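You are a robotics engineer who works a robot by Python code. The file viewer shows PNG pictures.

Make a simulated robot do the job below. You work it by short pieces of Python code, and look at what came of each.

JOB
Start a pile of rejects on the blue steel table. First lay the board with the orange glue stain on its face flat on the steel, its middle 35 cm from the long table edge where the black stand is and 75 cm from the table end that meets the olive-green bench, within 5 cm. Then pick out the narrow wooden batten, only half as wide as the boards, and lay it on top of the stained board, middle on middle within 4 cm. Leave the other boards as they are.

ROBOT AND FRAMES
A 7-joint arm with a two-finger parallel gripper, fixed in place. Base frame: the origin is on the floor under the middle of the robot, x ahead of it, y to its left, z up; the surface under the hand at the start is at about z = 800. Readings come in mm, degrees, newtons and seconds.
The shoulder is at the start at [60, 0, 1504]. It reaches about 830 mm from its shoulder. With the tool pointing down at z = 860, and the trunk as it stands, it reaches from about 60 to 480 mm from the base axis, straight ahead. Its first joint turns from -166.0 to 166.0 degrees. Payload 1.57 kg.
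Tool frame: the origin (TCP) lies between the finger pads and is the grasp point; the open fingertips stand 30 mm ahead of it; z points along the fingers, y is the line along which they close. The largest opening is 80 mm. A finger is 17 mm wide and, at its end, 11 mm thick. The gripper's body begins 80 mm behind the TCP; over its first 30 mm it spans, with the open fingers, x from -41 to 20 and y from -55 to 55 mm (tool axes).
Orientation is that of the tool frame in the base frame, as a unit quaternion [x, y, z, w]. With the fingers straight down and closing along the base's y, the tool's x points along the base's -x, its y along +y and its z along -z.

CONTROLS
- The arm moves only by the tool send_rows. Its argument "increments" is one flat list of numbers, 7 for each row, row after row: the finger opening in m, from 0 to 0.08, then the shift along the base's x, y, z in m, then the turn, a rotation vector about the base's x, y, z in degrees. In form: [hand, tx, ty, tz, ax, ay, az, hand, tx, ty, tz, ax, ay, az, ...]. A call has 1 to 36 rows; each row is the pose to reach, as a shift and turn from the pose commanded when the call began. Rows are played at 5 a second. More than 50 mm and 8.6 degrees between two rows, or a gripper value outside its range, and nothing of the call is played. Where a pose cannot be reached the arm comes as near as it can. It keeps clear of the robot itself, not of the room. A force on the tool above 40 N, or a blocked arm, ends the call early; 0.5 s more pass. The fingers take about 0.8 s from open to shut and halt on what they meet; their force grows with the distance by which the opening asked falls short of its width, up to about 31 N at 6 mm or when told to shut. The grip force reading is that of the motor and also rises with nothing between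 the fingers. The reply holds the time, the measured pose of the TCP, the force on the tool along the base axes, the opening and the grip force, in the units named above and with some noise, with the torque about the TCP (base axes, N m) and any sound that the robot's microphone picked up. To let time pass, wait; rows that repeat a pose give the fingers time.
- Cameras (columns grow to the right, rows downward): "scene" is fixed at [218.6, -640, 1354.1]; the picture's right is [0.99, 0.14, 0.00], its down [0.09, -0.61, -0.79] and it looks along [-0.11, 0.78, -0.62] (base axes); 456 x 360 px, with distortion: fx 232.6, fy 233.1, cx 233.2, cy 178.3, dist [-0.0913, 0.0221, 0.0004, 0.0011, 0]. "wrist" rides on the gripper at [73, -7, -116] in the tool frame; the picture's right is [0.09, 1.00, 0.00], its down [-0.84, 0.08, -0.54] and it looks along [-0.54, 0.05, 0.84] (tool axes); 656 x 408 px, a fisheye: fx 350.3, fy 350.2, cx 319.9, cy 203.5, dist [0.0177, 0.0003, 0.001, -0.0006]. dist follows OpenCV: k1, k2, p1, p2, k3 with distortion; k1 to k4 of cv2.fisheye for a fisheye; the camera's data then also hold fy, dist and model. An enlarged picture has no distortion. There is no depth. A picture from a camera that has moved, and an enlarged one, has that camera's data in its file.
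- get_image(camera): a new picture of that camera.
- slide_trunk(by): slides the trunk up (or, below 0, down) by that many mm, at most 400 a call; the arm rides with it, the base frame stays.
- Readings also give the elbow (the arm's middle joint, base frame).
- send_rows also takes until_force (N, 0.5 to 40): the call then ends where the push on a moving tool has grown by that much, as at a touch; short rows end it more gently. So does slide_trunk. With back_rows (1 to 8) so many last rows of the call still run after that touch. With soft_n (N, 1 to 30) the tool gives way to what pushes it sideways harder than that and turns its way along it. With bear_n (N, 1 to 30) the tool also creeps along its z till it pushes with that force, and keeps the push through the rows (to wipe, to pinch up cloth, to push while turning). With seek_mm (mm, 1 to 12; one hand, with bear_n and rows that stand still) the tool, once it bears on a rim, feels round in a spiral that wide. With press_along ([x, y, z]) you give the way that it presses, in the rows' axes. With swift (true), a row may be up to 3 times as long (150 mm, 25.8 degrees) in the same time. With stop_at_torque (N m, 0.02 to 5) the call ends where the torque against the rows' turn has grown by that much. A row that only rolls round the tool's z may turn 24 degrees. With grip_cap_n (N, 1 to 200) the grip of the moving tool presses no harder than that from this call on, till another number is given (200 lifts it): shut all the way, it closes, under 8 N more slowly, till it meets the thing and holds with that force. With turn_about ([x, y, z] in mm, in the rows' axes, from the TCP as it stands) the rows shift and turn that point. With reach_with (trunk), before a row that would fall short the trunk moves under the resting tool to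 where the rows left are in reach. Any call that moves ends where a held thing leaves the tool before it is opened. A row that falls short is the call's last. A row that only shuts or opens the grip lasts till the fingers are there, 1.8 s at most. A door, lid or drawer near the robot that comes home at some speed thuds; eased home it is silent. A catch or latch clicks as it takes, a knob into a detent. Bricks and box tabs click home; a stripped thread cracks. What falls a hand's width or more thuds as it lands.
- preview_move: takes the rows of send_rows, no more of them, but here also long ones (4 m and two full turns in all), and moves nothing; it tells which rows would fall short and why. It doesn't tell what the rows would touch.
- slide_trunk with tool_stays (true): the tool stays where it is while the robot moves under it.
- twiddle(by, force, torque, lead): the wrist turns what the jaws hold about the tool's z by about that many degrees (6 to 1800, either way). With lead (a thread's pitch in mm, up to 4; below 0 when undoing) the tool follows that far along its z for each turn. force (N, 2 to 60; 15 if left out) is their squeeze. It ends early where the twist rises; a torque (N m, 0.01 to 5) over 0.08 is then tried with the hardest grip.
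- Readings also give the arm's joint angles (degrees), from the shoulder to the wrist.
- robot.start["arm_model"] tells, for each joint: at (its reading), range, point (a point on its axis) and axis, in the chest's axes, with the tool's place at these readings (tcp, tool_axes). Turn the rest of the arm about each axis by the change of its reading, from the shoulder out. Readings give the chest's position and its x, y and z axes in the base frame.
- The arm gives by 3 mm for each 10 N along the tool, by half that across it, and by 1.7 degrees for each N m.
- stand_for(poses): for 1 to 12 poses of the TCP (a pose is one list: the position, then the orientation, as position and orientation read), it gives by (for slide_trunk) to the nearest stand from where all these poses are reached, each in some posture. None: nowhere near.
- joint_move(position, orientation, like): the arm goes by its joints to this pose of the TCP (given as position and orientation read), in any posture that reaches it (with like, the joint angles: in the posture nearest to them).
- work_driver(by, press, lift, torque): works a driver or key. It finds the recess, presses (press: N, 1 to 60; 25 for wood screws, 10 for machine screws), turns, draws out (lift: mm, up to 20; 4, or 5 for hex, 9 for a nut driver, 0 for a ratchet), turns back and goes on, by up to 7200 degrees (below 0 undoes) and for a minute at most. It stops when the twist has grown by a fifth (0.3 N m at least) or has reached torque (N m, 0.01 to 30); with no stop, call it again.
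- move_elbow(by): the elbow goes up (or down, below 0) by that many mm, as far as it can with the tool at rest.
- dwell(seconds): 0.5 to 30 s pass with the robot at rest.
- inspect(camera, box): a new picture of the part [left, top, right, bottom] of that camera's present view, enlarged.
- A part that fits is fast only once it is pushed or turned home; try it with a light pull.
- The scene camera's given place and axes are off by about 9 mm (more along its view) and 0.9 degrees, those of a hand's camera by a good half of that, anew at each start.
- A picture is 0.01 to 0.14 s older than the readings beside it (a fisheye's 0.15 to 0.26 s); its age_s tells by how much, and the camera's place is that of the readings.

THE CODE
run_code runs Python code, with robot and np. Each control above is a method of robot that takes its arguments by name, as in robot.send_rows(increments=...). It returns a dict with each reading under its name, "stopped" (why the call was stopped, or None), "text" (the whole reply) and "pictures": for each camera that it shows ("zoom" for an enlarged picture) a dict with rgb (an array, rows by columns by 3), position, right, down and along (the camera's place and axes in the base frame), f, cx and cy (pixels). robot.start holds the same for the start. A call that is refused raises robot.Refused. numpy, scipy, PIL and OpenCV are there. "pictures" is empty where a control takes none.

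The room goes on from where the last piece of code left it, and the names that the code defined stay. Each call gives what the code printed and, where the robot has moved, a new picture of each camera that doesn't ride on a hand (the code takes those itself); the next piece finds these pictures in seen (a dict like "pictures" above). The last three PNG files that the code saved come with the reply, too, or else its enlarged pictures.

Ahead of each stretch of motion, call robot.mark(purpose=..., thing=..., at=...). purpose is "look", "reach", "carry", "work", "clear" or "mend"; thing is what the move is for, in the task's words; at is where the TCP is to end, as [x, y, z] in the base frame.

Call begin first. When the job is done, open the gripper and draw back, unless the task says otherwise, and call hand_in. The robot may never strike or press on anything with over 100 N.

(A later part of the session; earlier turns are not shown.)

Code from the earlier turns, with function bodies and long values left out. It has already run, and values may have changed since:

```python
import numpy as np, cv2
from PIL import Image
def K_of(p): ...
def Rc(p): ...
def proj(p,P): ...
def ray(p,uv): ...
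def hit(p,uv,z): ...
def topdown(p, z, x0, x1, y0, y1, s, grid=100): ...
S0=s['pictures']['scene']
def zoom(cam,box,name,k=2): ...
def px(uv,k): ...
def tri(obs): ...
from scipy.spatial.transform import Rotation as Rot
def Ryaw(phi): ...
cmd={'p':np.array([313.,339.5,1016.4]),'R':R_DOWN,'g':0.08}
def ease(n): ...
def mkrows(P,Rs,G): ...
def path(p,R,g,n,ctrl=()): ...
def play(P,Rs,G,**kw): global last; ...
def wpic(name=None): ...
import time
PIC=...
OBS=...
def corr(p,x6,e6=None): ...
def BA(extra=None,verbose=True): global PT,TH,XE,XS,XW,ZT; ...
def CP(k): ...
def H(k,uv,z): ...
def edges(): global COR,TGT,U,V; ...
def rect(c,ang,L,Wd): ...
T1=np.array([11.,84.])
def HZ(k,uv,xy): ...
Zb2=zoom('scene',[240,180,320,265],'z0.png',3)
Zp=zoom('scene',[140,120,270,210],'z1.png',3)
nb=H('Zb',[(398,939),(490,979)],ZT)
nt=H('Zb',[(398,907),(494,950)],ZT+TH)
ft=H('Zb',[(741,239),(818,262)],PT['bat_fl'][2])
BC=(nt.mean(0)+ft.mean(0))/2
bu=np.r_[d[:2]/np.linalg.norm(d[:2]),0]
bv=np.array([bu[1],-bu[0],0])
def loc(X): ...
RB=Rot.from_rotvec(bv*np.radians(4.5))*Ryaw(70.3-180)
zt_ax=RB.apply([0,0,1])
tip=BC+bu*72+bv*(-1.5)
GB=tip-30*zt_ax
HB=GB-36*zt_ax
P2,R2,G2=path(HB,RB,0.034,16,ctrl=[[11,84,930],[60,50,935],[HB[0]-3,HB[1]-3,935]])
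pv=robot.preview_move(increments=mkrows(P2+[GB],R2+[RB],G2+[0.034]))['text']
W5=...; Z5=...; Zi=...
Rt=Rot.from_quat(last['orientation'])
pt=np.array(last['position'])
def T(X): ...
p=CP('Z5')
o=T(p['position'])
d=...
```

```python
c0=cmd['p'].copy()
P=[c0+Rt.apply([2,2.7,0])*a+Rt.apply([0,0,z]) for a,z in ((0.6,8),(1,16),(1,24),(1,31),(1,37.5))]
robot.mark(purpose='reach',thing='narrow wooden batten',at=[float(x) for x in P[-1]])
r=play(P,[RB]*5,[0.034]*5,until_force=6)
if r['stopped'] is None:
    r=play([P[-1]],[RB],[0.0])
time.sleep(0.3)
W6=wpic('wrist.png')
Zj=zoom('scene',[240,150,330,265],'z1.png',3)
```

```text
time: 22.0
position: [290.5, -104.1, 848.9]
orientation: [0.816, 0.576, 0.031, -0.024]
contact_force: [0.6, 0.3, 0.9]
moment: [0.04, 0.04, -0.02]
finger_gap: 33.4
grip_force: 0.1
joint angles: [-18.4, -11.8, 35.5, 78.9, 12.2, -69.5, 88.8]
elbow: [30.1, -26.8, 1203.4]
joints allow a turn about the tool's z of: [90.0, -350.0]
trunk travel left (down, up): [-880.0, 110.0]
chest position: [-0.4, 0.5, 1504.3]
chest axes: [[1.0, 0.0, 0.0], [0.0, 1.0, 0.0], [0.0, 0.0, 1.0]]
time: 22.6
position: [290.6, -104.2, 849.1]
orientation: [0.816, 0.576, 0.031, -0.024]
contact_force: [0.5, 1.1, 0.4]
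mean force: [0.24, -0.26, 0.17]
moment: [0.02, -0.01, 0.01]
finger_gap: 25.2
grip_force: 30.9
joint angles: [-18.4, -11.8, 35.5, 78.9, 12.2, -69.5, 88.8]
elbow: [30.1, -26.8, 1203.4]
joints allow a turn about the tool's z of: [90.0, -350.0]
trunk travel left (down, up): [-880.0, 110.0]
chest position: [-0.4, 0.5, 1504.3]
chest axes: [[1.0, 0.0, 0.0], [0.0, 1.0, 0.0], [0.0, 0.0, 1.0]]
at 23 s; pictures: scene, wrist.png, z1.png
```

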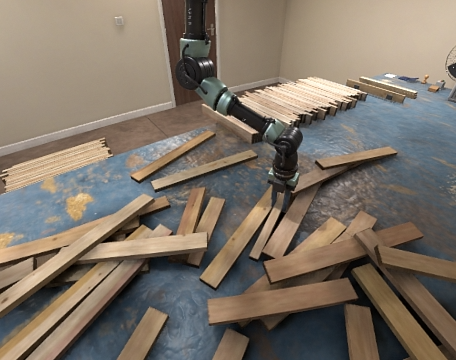

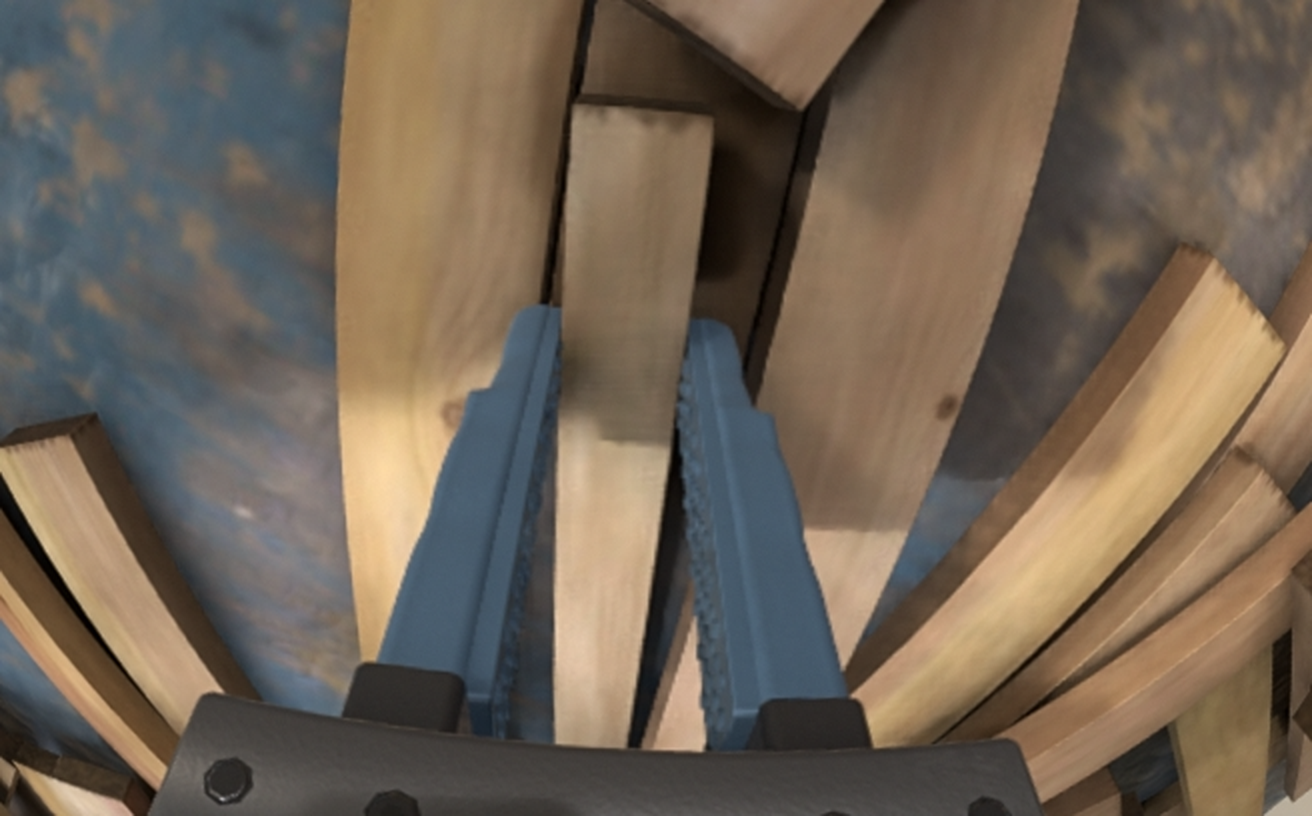

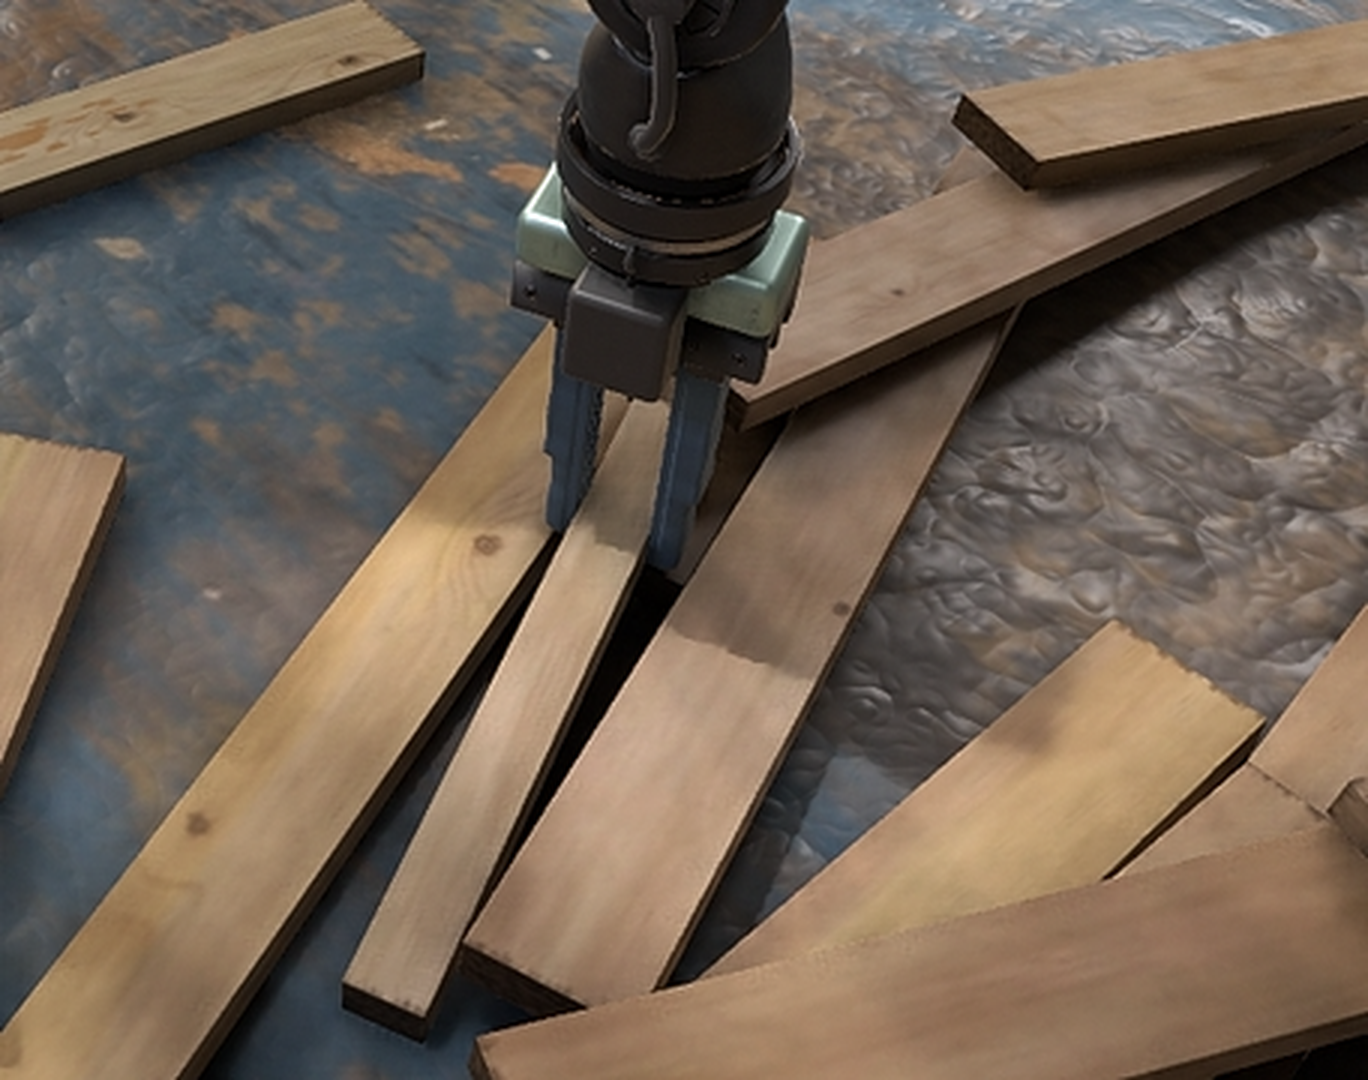

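```python
Rt=Rot.from_quat(last['orientation']); pt=np.array(last['position'])
bc_tool=T(np.mean([PT[k] for k in ('bat_fl','bat_fr','bat_nl','bat_nr')],0)); print('batten middle in tool',bc_tool)
Zq=zoom('scene',[140,120,270,210],'z0.png',3); PIC['Zq']=(Zq,3,'s',None)
print('change at board ends',[float(np.abs(Zq['rgb'][a:b,c:d].astype(float)-Zp['rgb'][a:b,c:d]).mean()) for a,b,c,d in ((225,285,30,80),(120,165,370,425))])
c=H('Zp',[(1170,381),(1242,440),(163,799),(120,716)],ZT+TH); SC=c.mean(0); sa=np.degrees(np.arctan2(*(c[0]+c[1]-c[2]-c[3])[1::-1])); print(c,SC,sa,(SC[:2]-COR)@U,(SC[:2]-COR)@V)
SC[:2]=(SC[:2]+np.array([11.5,82.5]))/2
RP=Ryaw(sa-180); PL=SC-RP.apply([bc_tool[0],0,bc_tool[2]+TH]); print(PL)
c0=cmd['p'].copy()
P,Rs,G=path(PL+[0,0,28],RP,0.0,16,ctrl=[c0+[-3,-4,100],c0+[-30,25,105],PL+[8,-8,95]])
rv=(RP*RB.inv()).as_rotvec(); tt=np.clip((np.arange(1,17)-2)/13,0,1); Rs=[Rot.from_rotvec(rv*(3*t*t-2*t**3))*RB for t in tt]
print(np.array(P))
pv=robot.preview_move(increments=mkrows(P+[PL],Rs+[RP],G+[0.0]))['text']; print(pv)
if pv.startswith('every row is in reach') and np.linalg.norm(SC[:2]-T1)<8:
    robot.mark(purpose='carry',thing='narrow wooden batten',at=[float(x) for x in PL])
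    r=play(P,Rs,G)
    time.sleep(0.3)
    W7=wpic('wrist.png')
    Zr=zoom('scene',[140,120,270,210],'z1.png',3); PIC['Zr']=(Zr,3,'s',None)
```

```text
batten middle in tool [-72.3   2.1  17.5]
change at board ends [3.2844444444444445, 4.132390572390572]
[[ 171.2  246.8  815.6]
 [ 204.9  205.   815.6]
 [-144.3  -74.7  815.6]
 [-177.8  -34.6  815.6]] [ 13.5  85.6 815.6] 38.783208025534705 759.0877497483455 348.9537803291297
[ 68.9 129.4 848.7]
[[ 290.6 -103.4  857.3]
 [ 289.5 -103.2  871.2]
 [ 286.9 -101.5  887.2]
 [ 281.6  -96.9  903.2]
 [ 272.2  -87.8  917.3]
 [ 257.5  -72.8  928.2]
 [ 237.2  -51.3  935.2]
 [ 211.6  -24.1  938.1]
 [ 182.5    7.1  937. ]
 [ 152.5   39.4  932.3]
 [ 124.6   69.5  924.6]
 [ 101.5   94.4  914.6]
 [  84.8  112.3  903.4]
 [  74.8  123.1  892.4]
 [  70.2  128.   883. ]
 [  68.9  129.4  876.7]]
every row is in reach
time: 26.3
position: [68.7, 129.5, 878.4]
orientation: [0.943, 0.333, 0.003, -0.002]
contact_force: [-0.7, 0.7, -0.8]
moment: [0.04, -0.03, -0.02]
finger_gap: 25.2
grip_force: 30.8
joint angles: [11.6, -51.8, -22.8, 102.9, -21.4, -55.1, 156.6]
elbow: [-151.4, 54.9, 1300.0]
joints allow a turn about the tool's z of: [70.0, -360.0]
trunk travel left (down, up): [-880.0, 110.0]
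chest position: [-0.4, 0.4, 1504.5]
chest axes: [[1.0, 0.0, 0.0], [0.0, 1.0, 0.0001], [0.0, -0.0001, 1.0]]
at 26 s; pictures: scene, z0.png, wrist.png, z1.png
```

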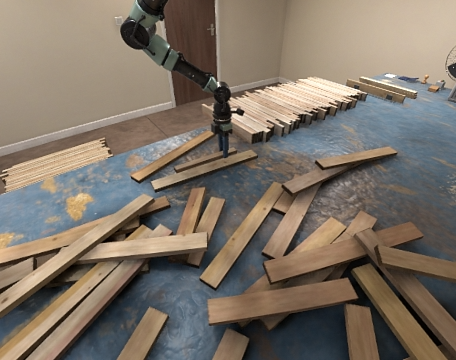

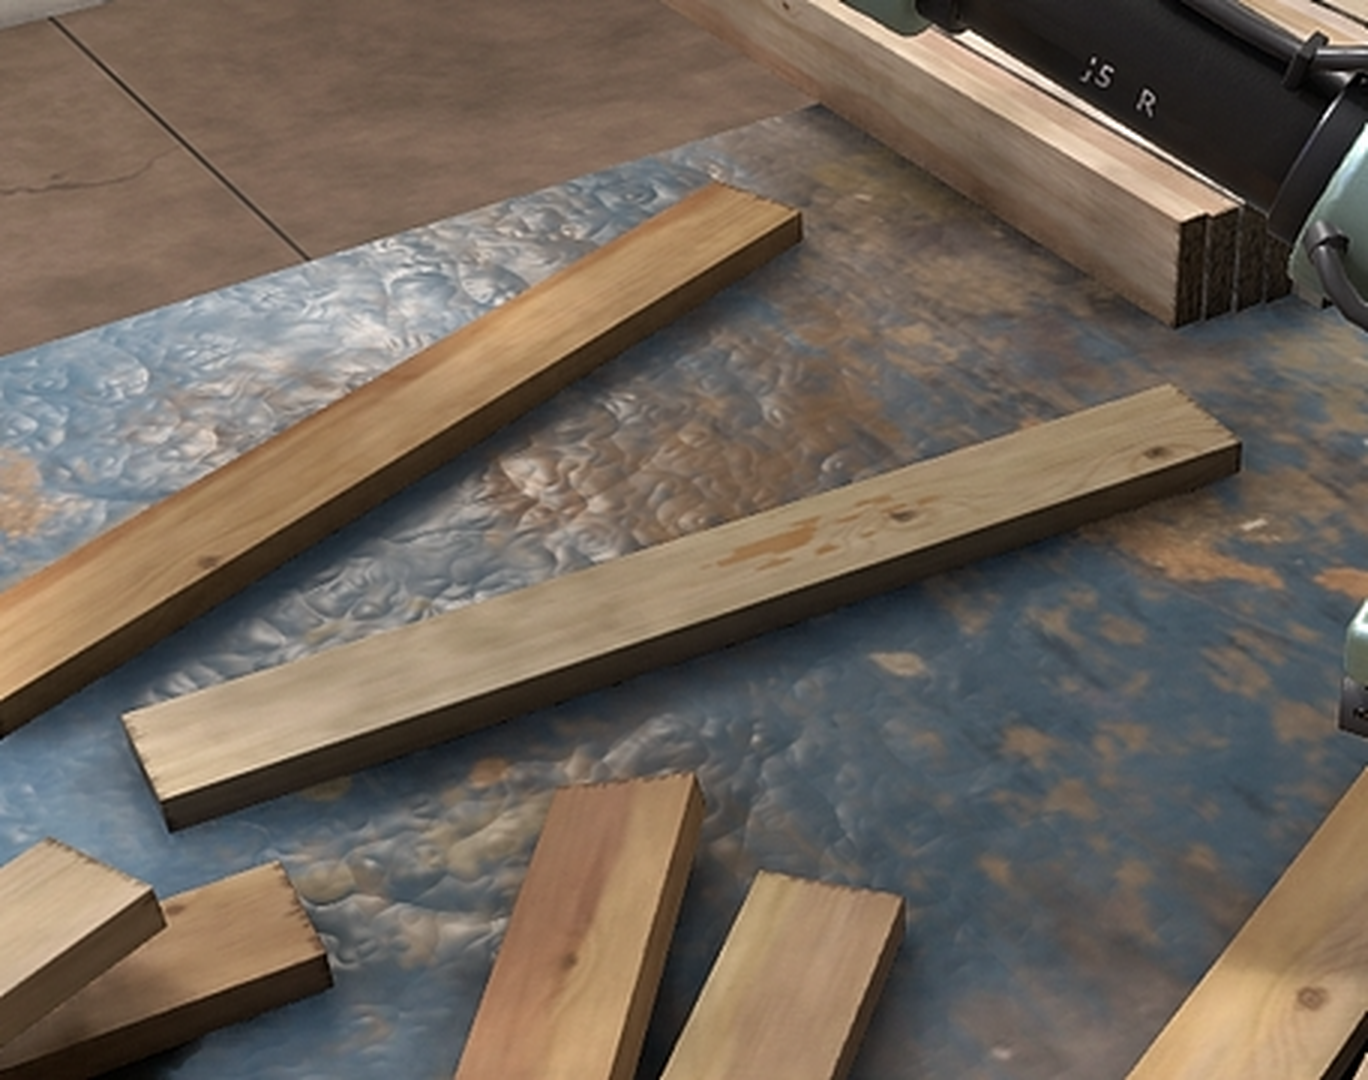

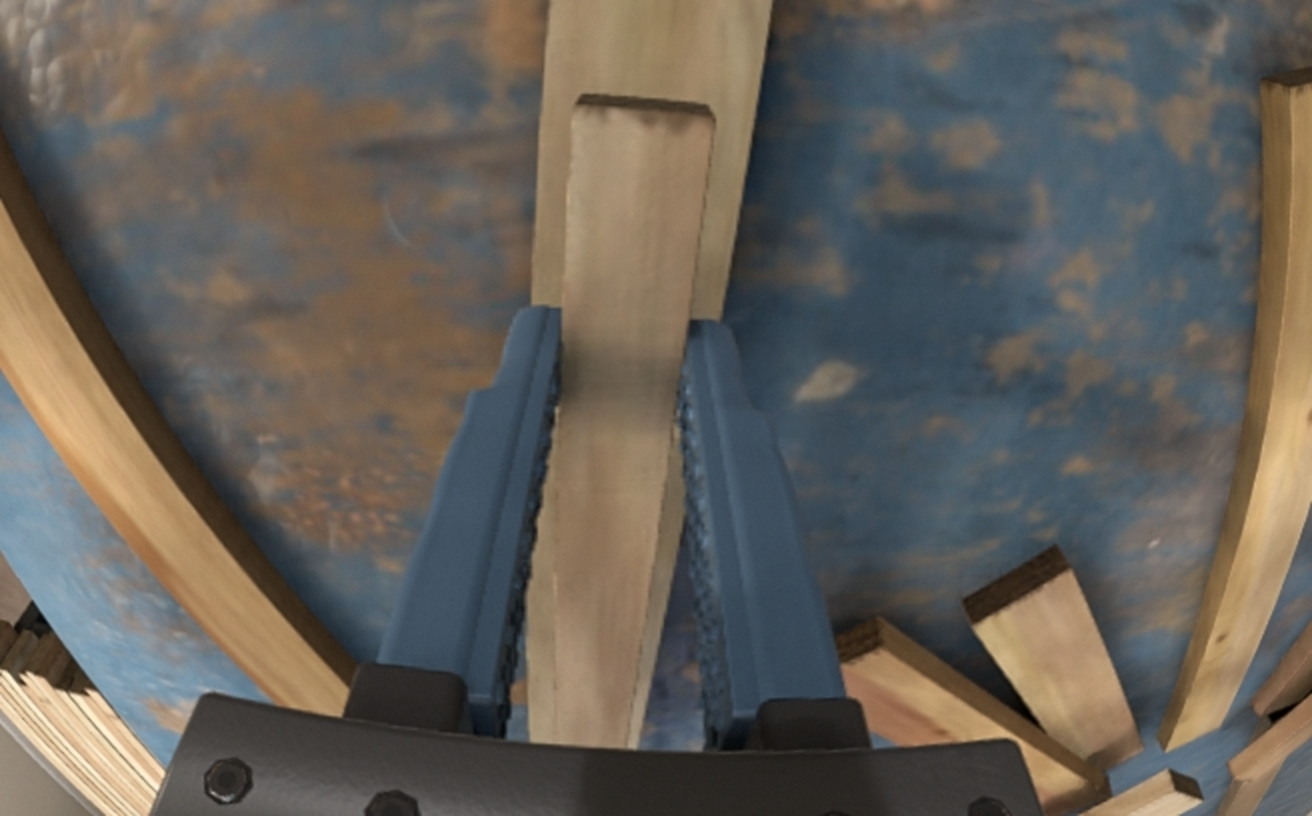

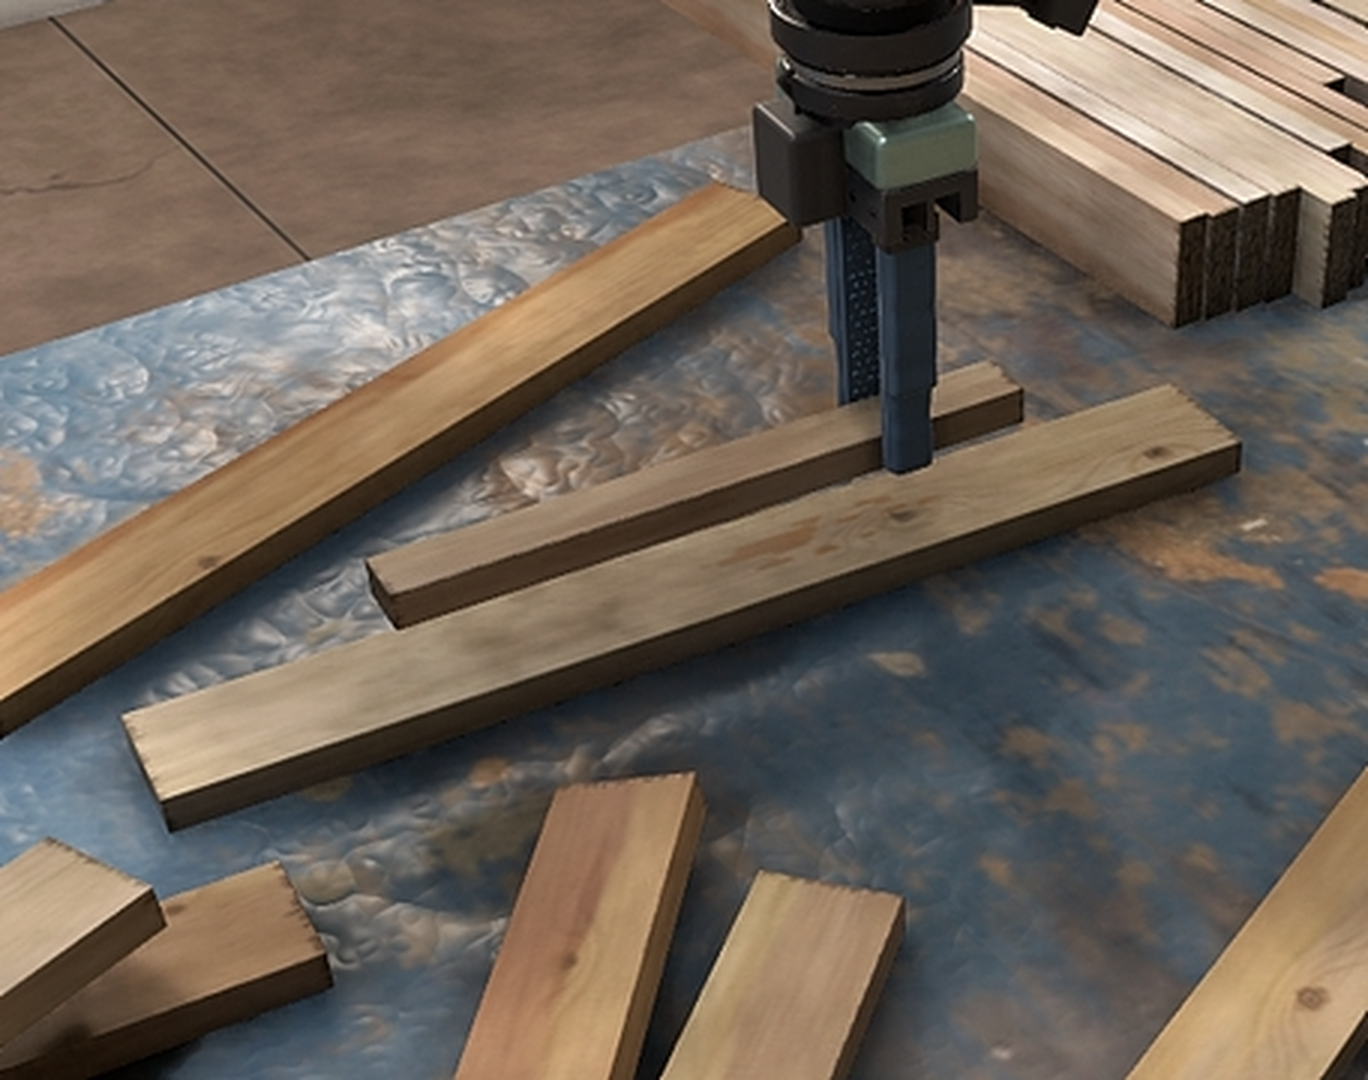

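```python
c=H('Zr',[(990,360),(1024,388),(389,596),(365,562)],878.4-17.5); print(c,c.mean(0))
P=[PL+[0,0,z] for z in (18,9,4,1,-1,-3,-5)]
r=play(P,[RP]*len(P),[0.0]*len(P),until_force=4)
if r['stopped']: cmd.update(p=np.array([PL[0],PL[1],r['position'][2]]),R=RP)
Zr2=zoom('scene',[140,120,270,210],'z1.png',3)
```

```text
[[103.3 177.9 860.9]
 [119.6 159.  860.9]
 [-79.9  -9.2 860.9]
 [-95.1   8.9 860.9]] [ 12.   84.1 860.9]
time: 28.6
position: [68.3, 128.2, 848.5]
orientation: [0.943, 0.333, 0.001, -0.001]
contact_force: [0.4, 0.0, 1.0]
moment: [-0.05, 0.04, 0.06]
finger_gap: 25.2
grip_force: 31.1
joint angles: [16.8, -48.9, -22.3, 94.8, -21.6, -50.3, 153.6]
elbow: [-135.1, 71.0, 1285.4]
joints allow a turn about the tool's z of: [220.0, -360.0]
trunk travel left (down, up): [-880.0, 110.0]
chest position: [-0.4, 0.4, 1504.3]
chest axes: [[1.0, 0.0, 0.0], [0.0, 1.0, 0.0001], [0.0, -0.0001, 1.0]]
stopped in row 7: the force on the tool changed by as much as was asked; the commanded pose now lies on the row's line, as far along as the tool got
at 29 s; pictures: scene, z1.png
```

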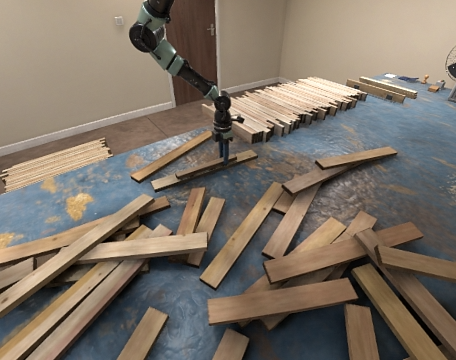

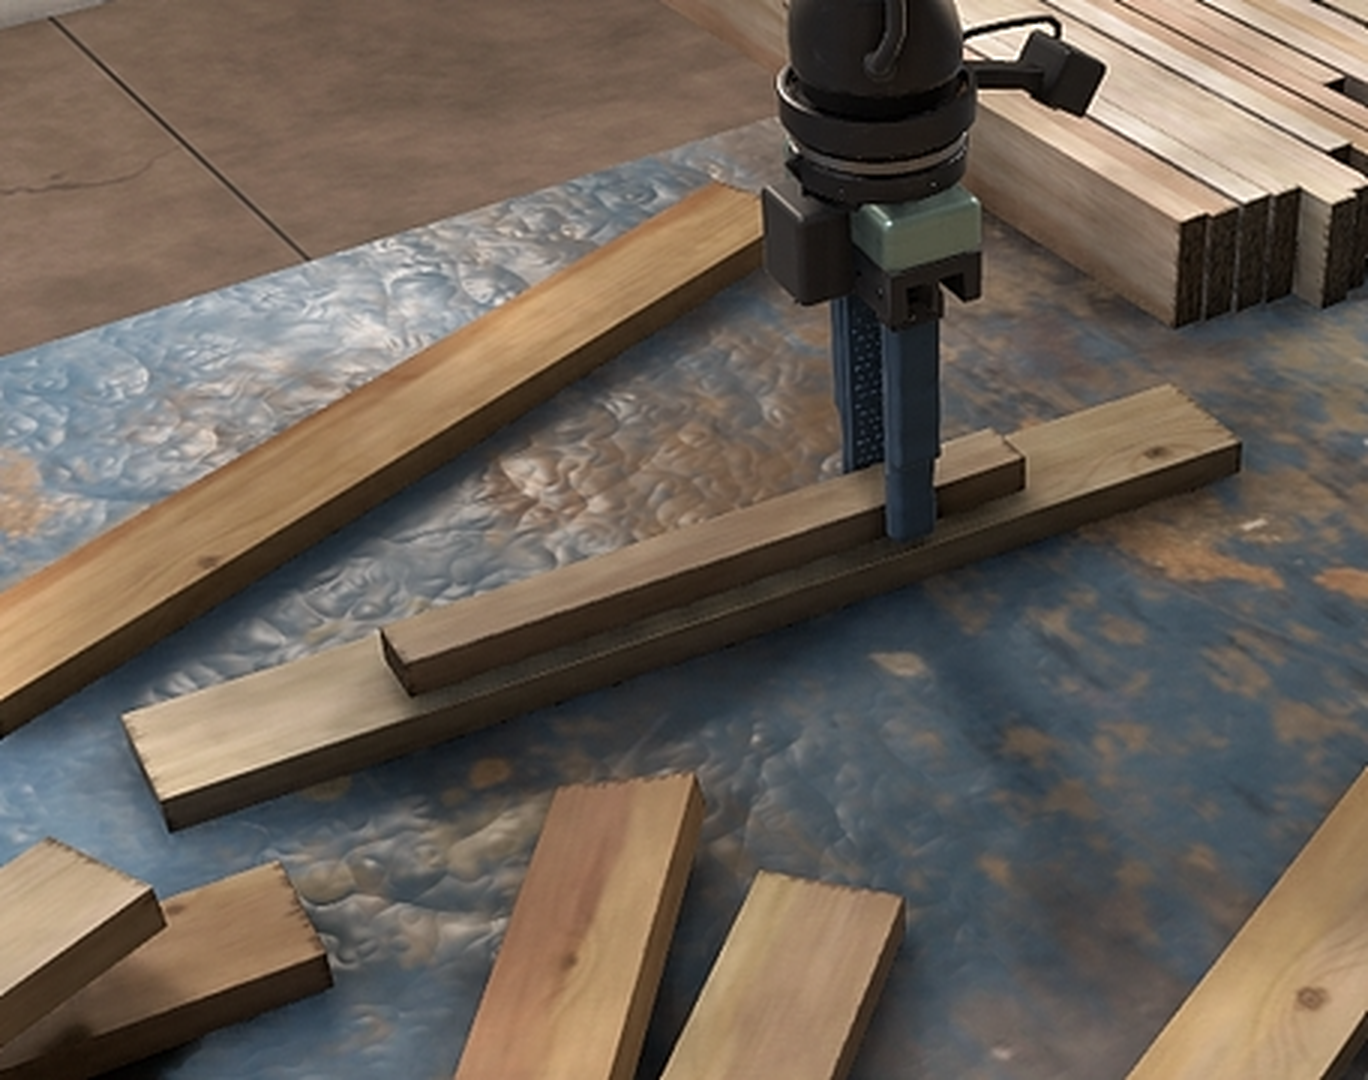

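```python
c0=cmd['p'].copy(); E=c0+[35,30,140]
P,Rs,G=path(E,RP,0.08,8,ctrl=[c0+[0,0,80]])
P=[c0]+P; Rs=[RP]+Rs; G=[0.045]+G
pv=robot.preview_move(increments=mkrows(P,Rs,G))['text']; print(pv)
if pv.startswith('every row is in reach'):
    robot.mark(purpose='clear',thing='narrow wooden batten',at=[float(x) for x in E])
    r=play(P,Rs,G)
    time.sleep(0.4)
    W8=wpic()
    Z8=zoom('wrist',[0,270,160,408],'zz.png',2)
    Ze=zoom('scene',[140,120,270,210],'z1.png',3); PIC['Ze']=(Ze,3,'s',None)
    S1=robot.get_image(camera='scene')['pictures']['scene']
    d=np.abs(cv2.GaussianBlur(S1['rgb'],(3,3),0).astype(float)-cv2.GaussianBlur(S0['rgb'],(3,3),0))
    Image.fromarray(np.hstack([S1['rgb'],np.clip(d*3,0,255).astype(np.uint8)])).resize((1824,720),Image.LANCZOS).save('diff.png')
    Image.fromarray(W8['rgb']).resize((1312,816),Image.LANCZOS).save('wrist.png')
```

```text
every row is in reach
time: 31.0
position: [103.3, 159.2, 989.2]
orientation: [0.943, 0.333, 0.0, -0.001]
contact_force: [-0.8, -0.4, -0.5]
moment: [0.01, 0.0, 0.0]
finger_gap: 80.0
grip_force: 0.0
joint angles: [18.7, -59.6, -33.7, 124.2, -30.1, -72.0, 151.2]
elbow: [-169.8, 94.0, 1331.6]
joints allow a turn about the tool's z of: [30.0, -360.0]
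trunk travel left (down, up): [-880.0, 110.0]
chest position: [-0.3, 0.5, 1504.2]
chest axes: [[1.0, 0.0, 0.0], [0.0, 1.0, 0.0], [0.0, 0.0, 1.0]]
at 31 s; pictures: scene, z1.png, diff.png, wrist.png
```

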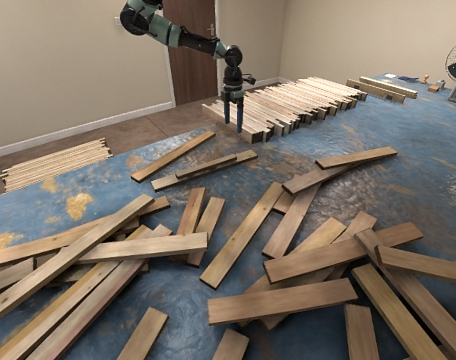

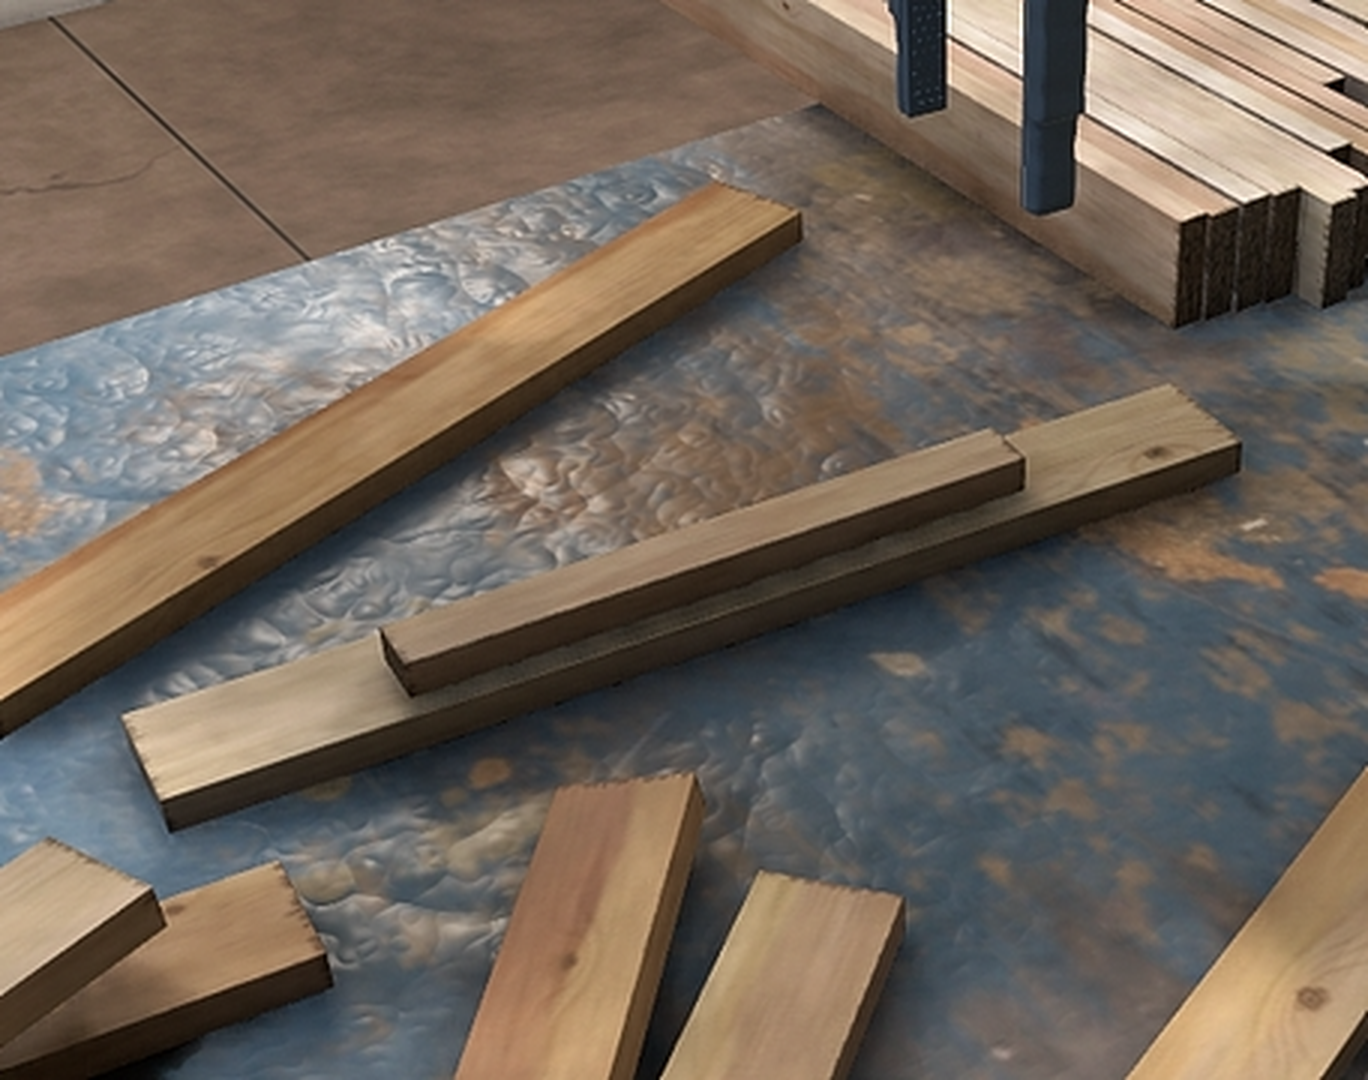

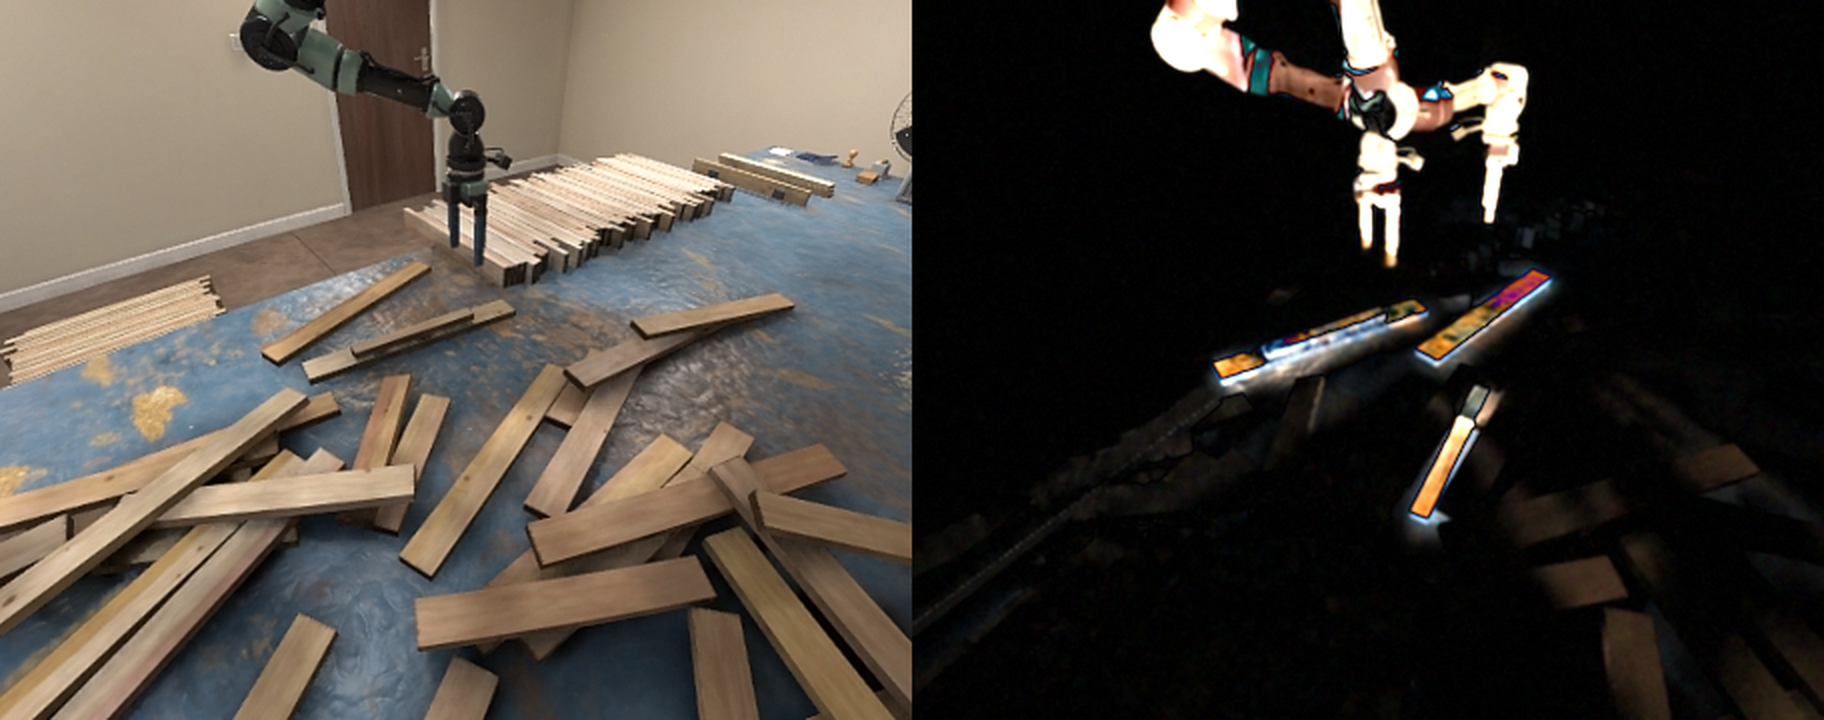

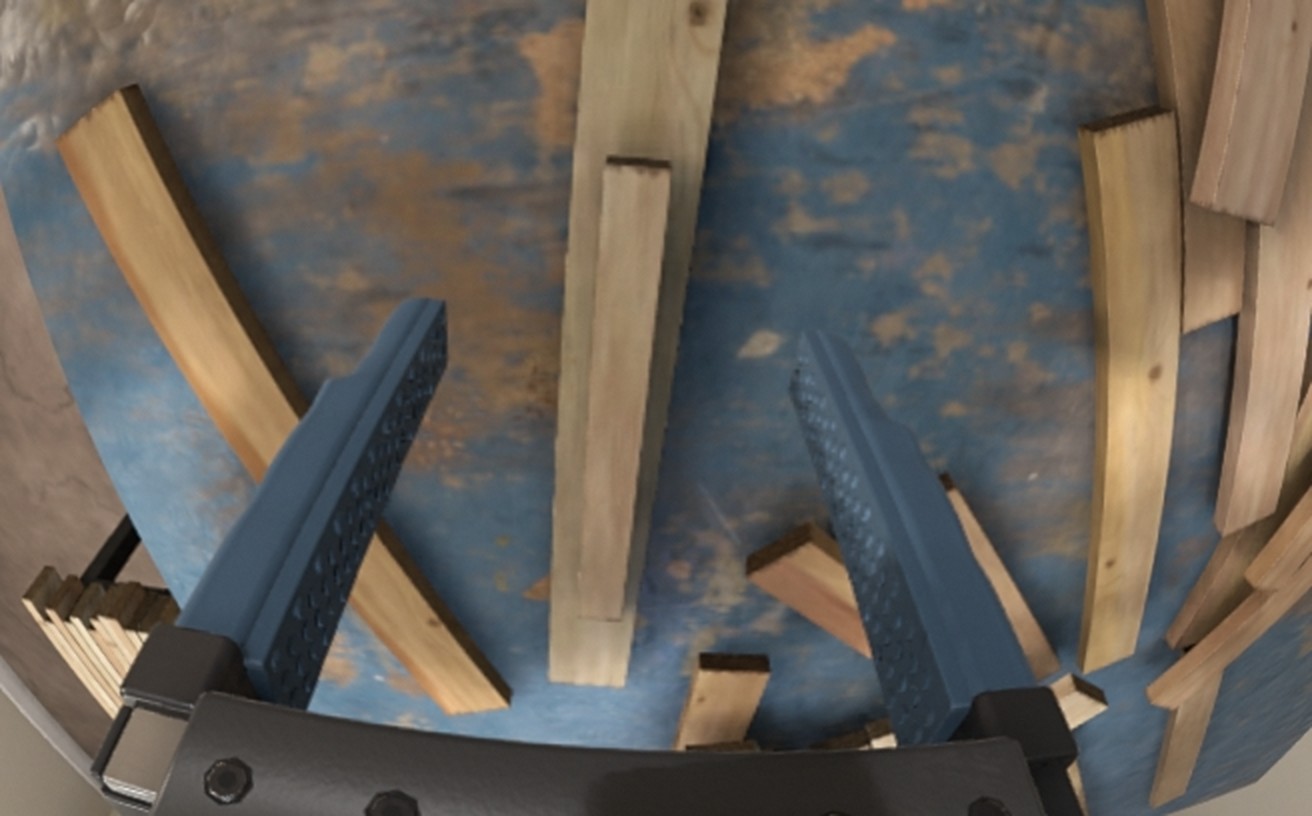

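```python
PIC['W8']=(W8,2,'w',9)
b=H('Ze',[(1170,381),(1242,440),(163,799),(120,716)],ZT+TH).mean(0)
t=H('Ze',[(992,427),(1026,456),(405,664),(380,629)],ZT+2*TH).mean(0)
print('board from end',(b[:2]-COR)@U,'from long edge',(b[:2]-COR)@V,'batten off middle',np.linalg.norm((b-t)[:2]))
print('wrist check: long edge',(b[:2]-H('W8',[(0,180),(70,390),(165,580)],ZT)[:,:2])@V,'end',(b[:2]-H('W8',[(1257,781),(1170,812)],ZT)[:,:2])@U)
```

```text
board from end 759.0877497483455 from long edge 348.9537803291297 batten off middle 3.0410257725413956
wrist check: long edge [351.8 352.5 350.2] end [756.5 755.3]
at 31 s; pictures: none, as the robot has not moved
```

Request:
hand_in()

```text
Handed in.
```

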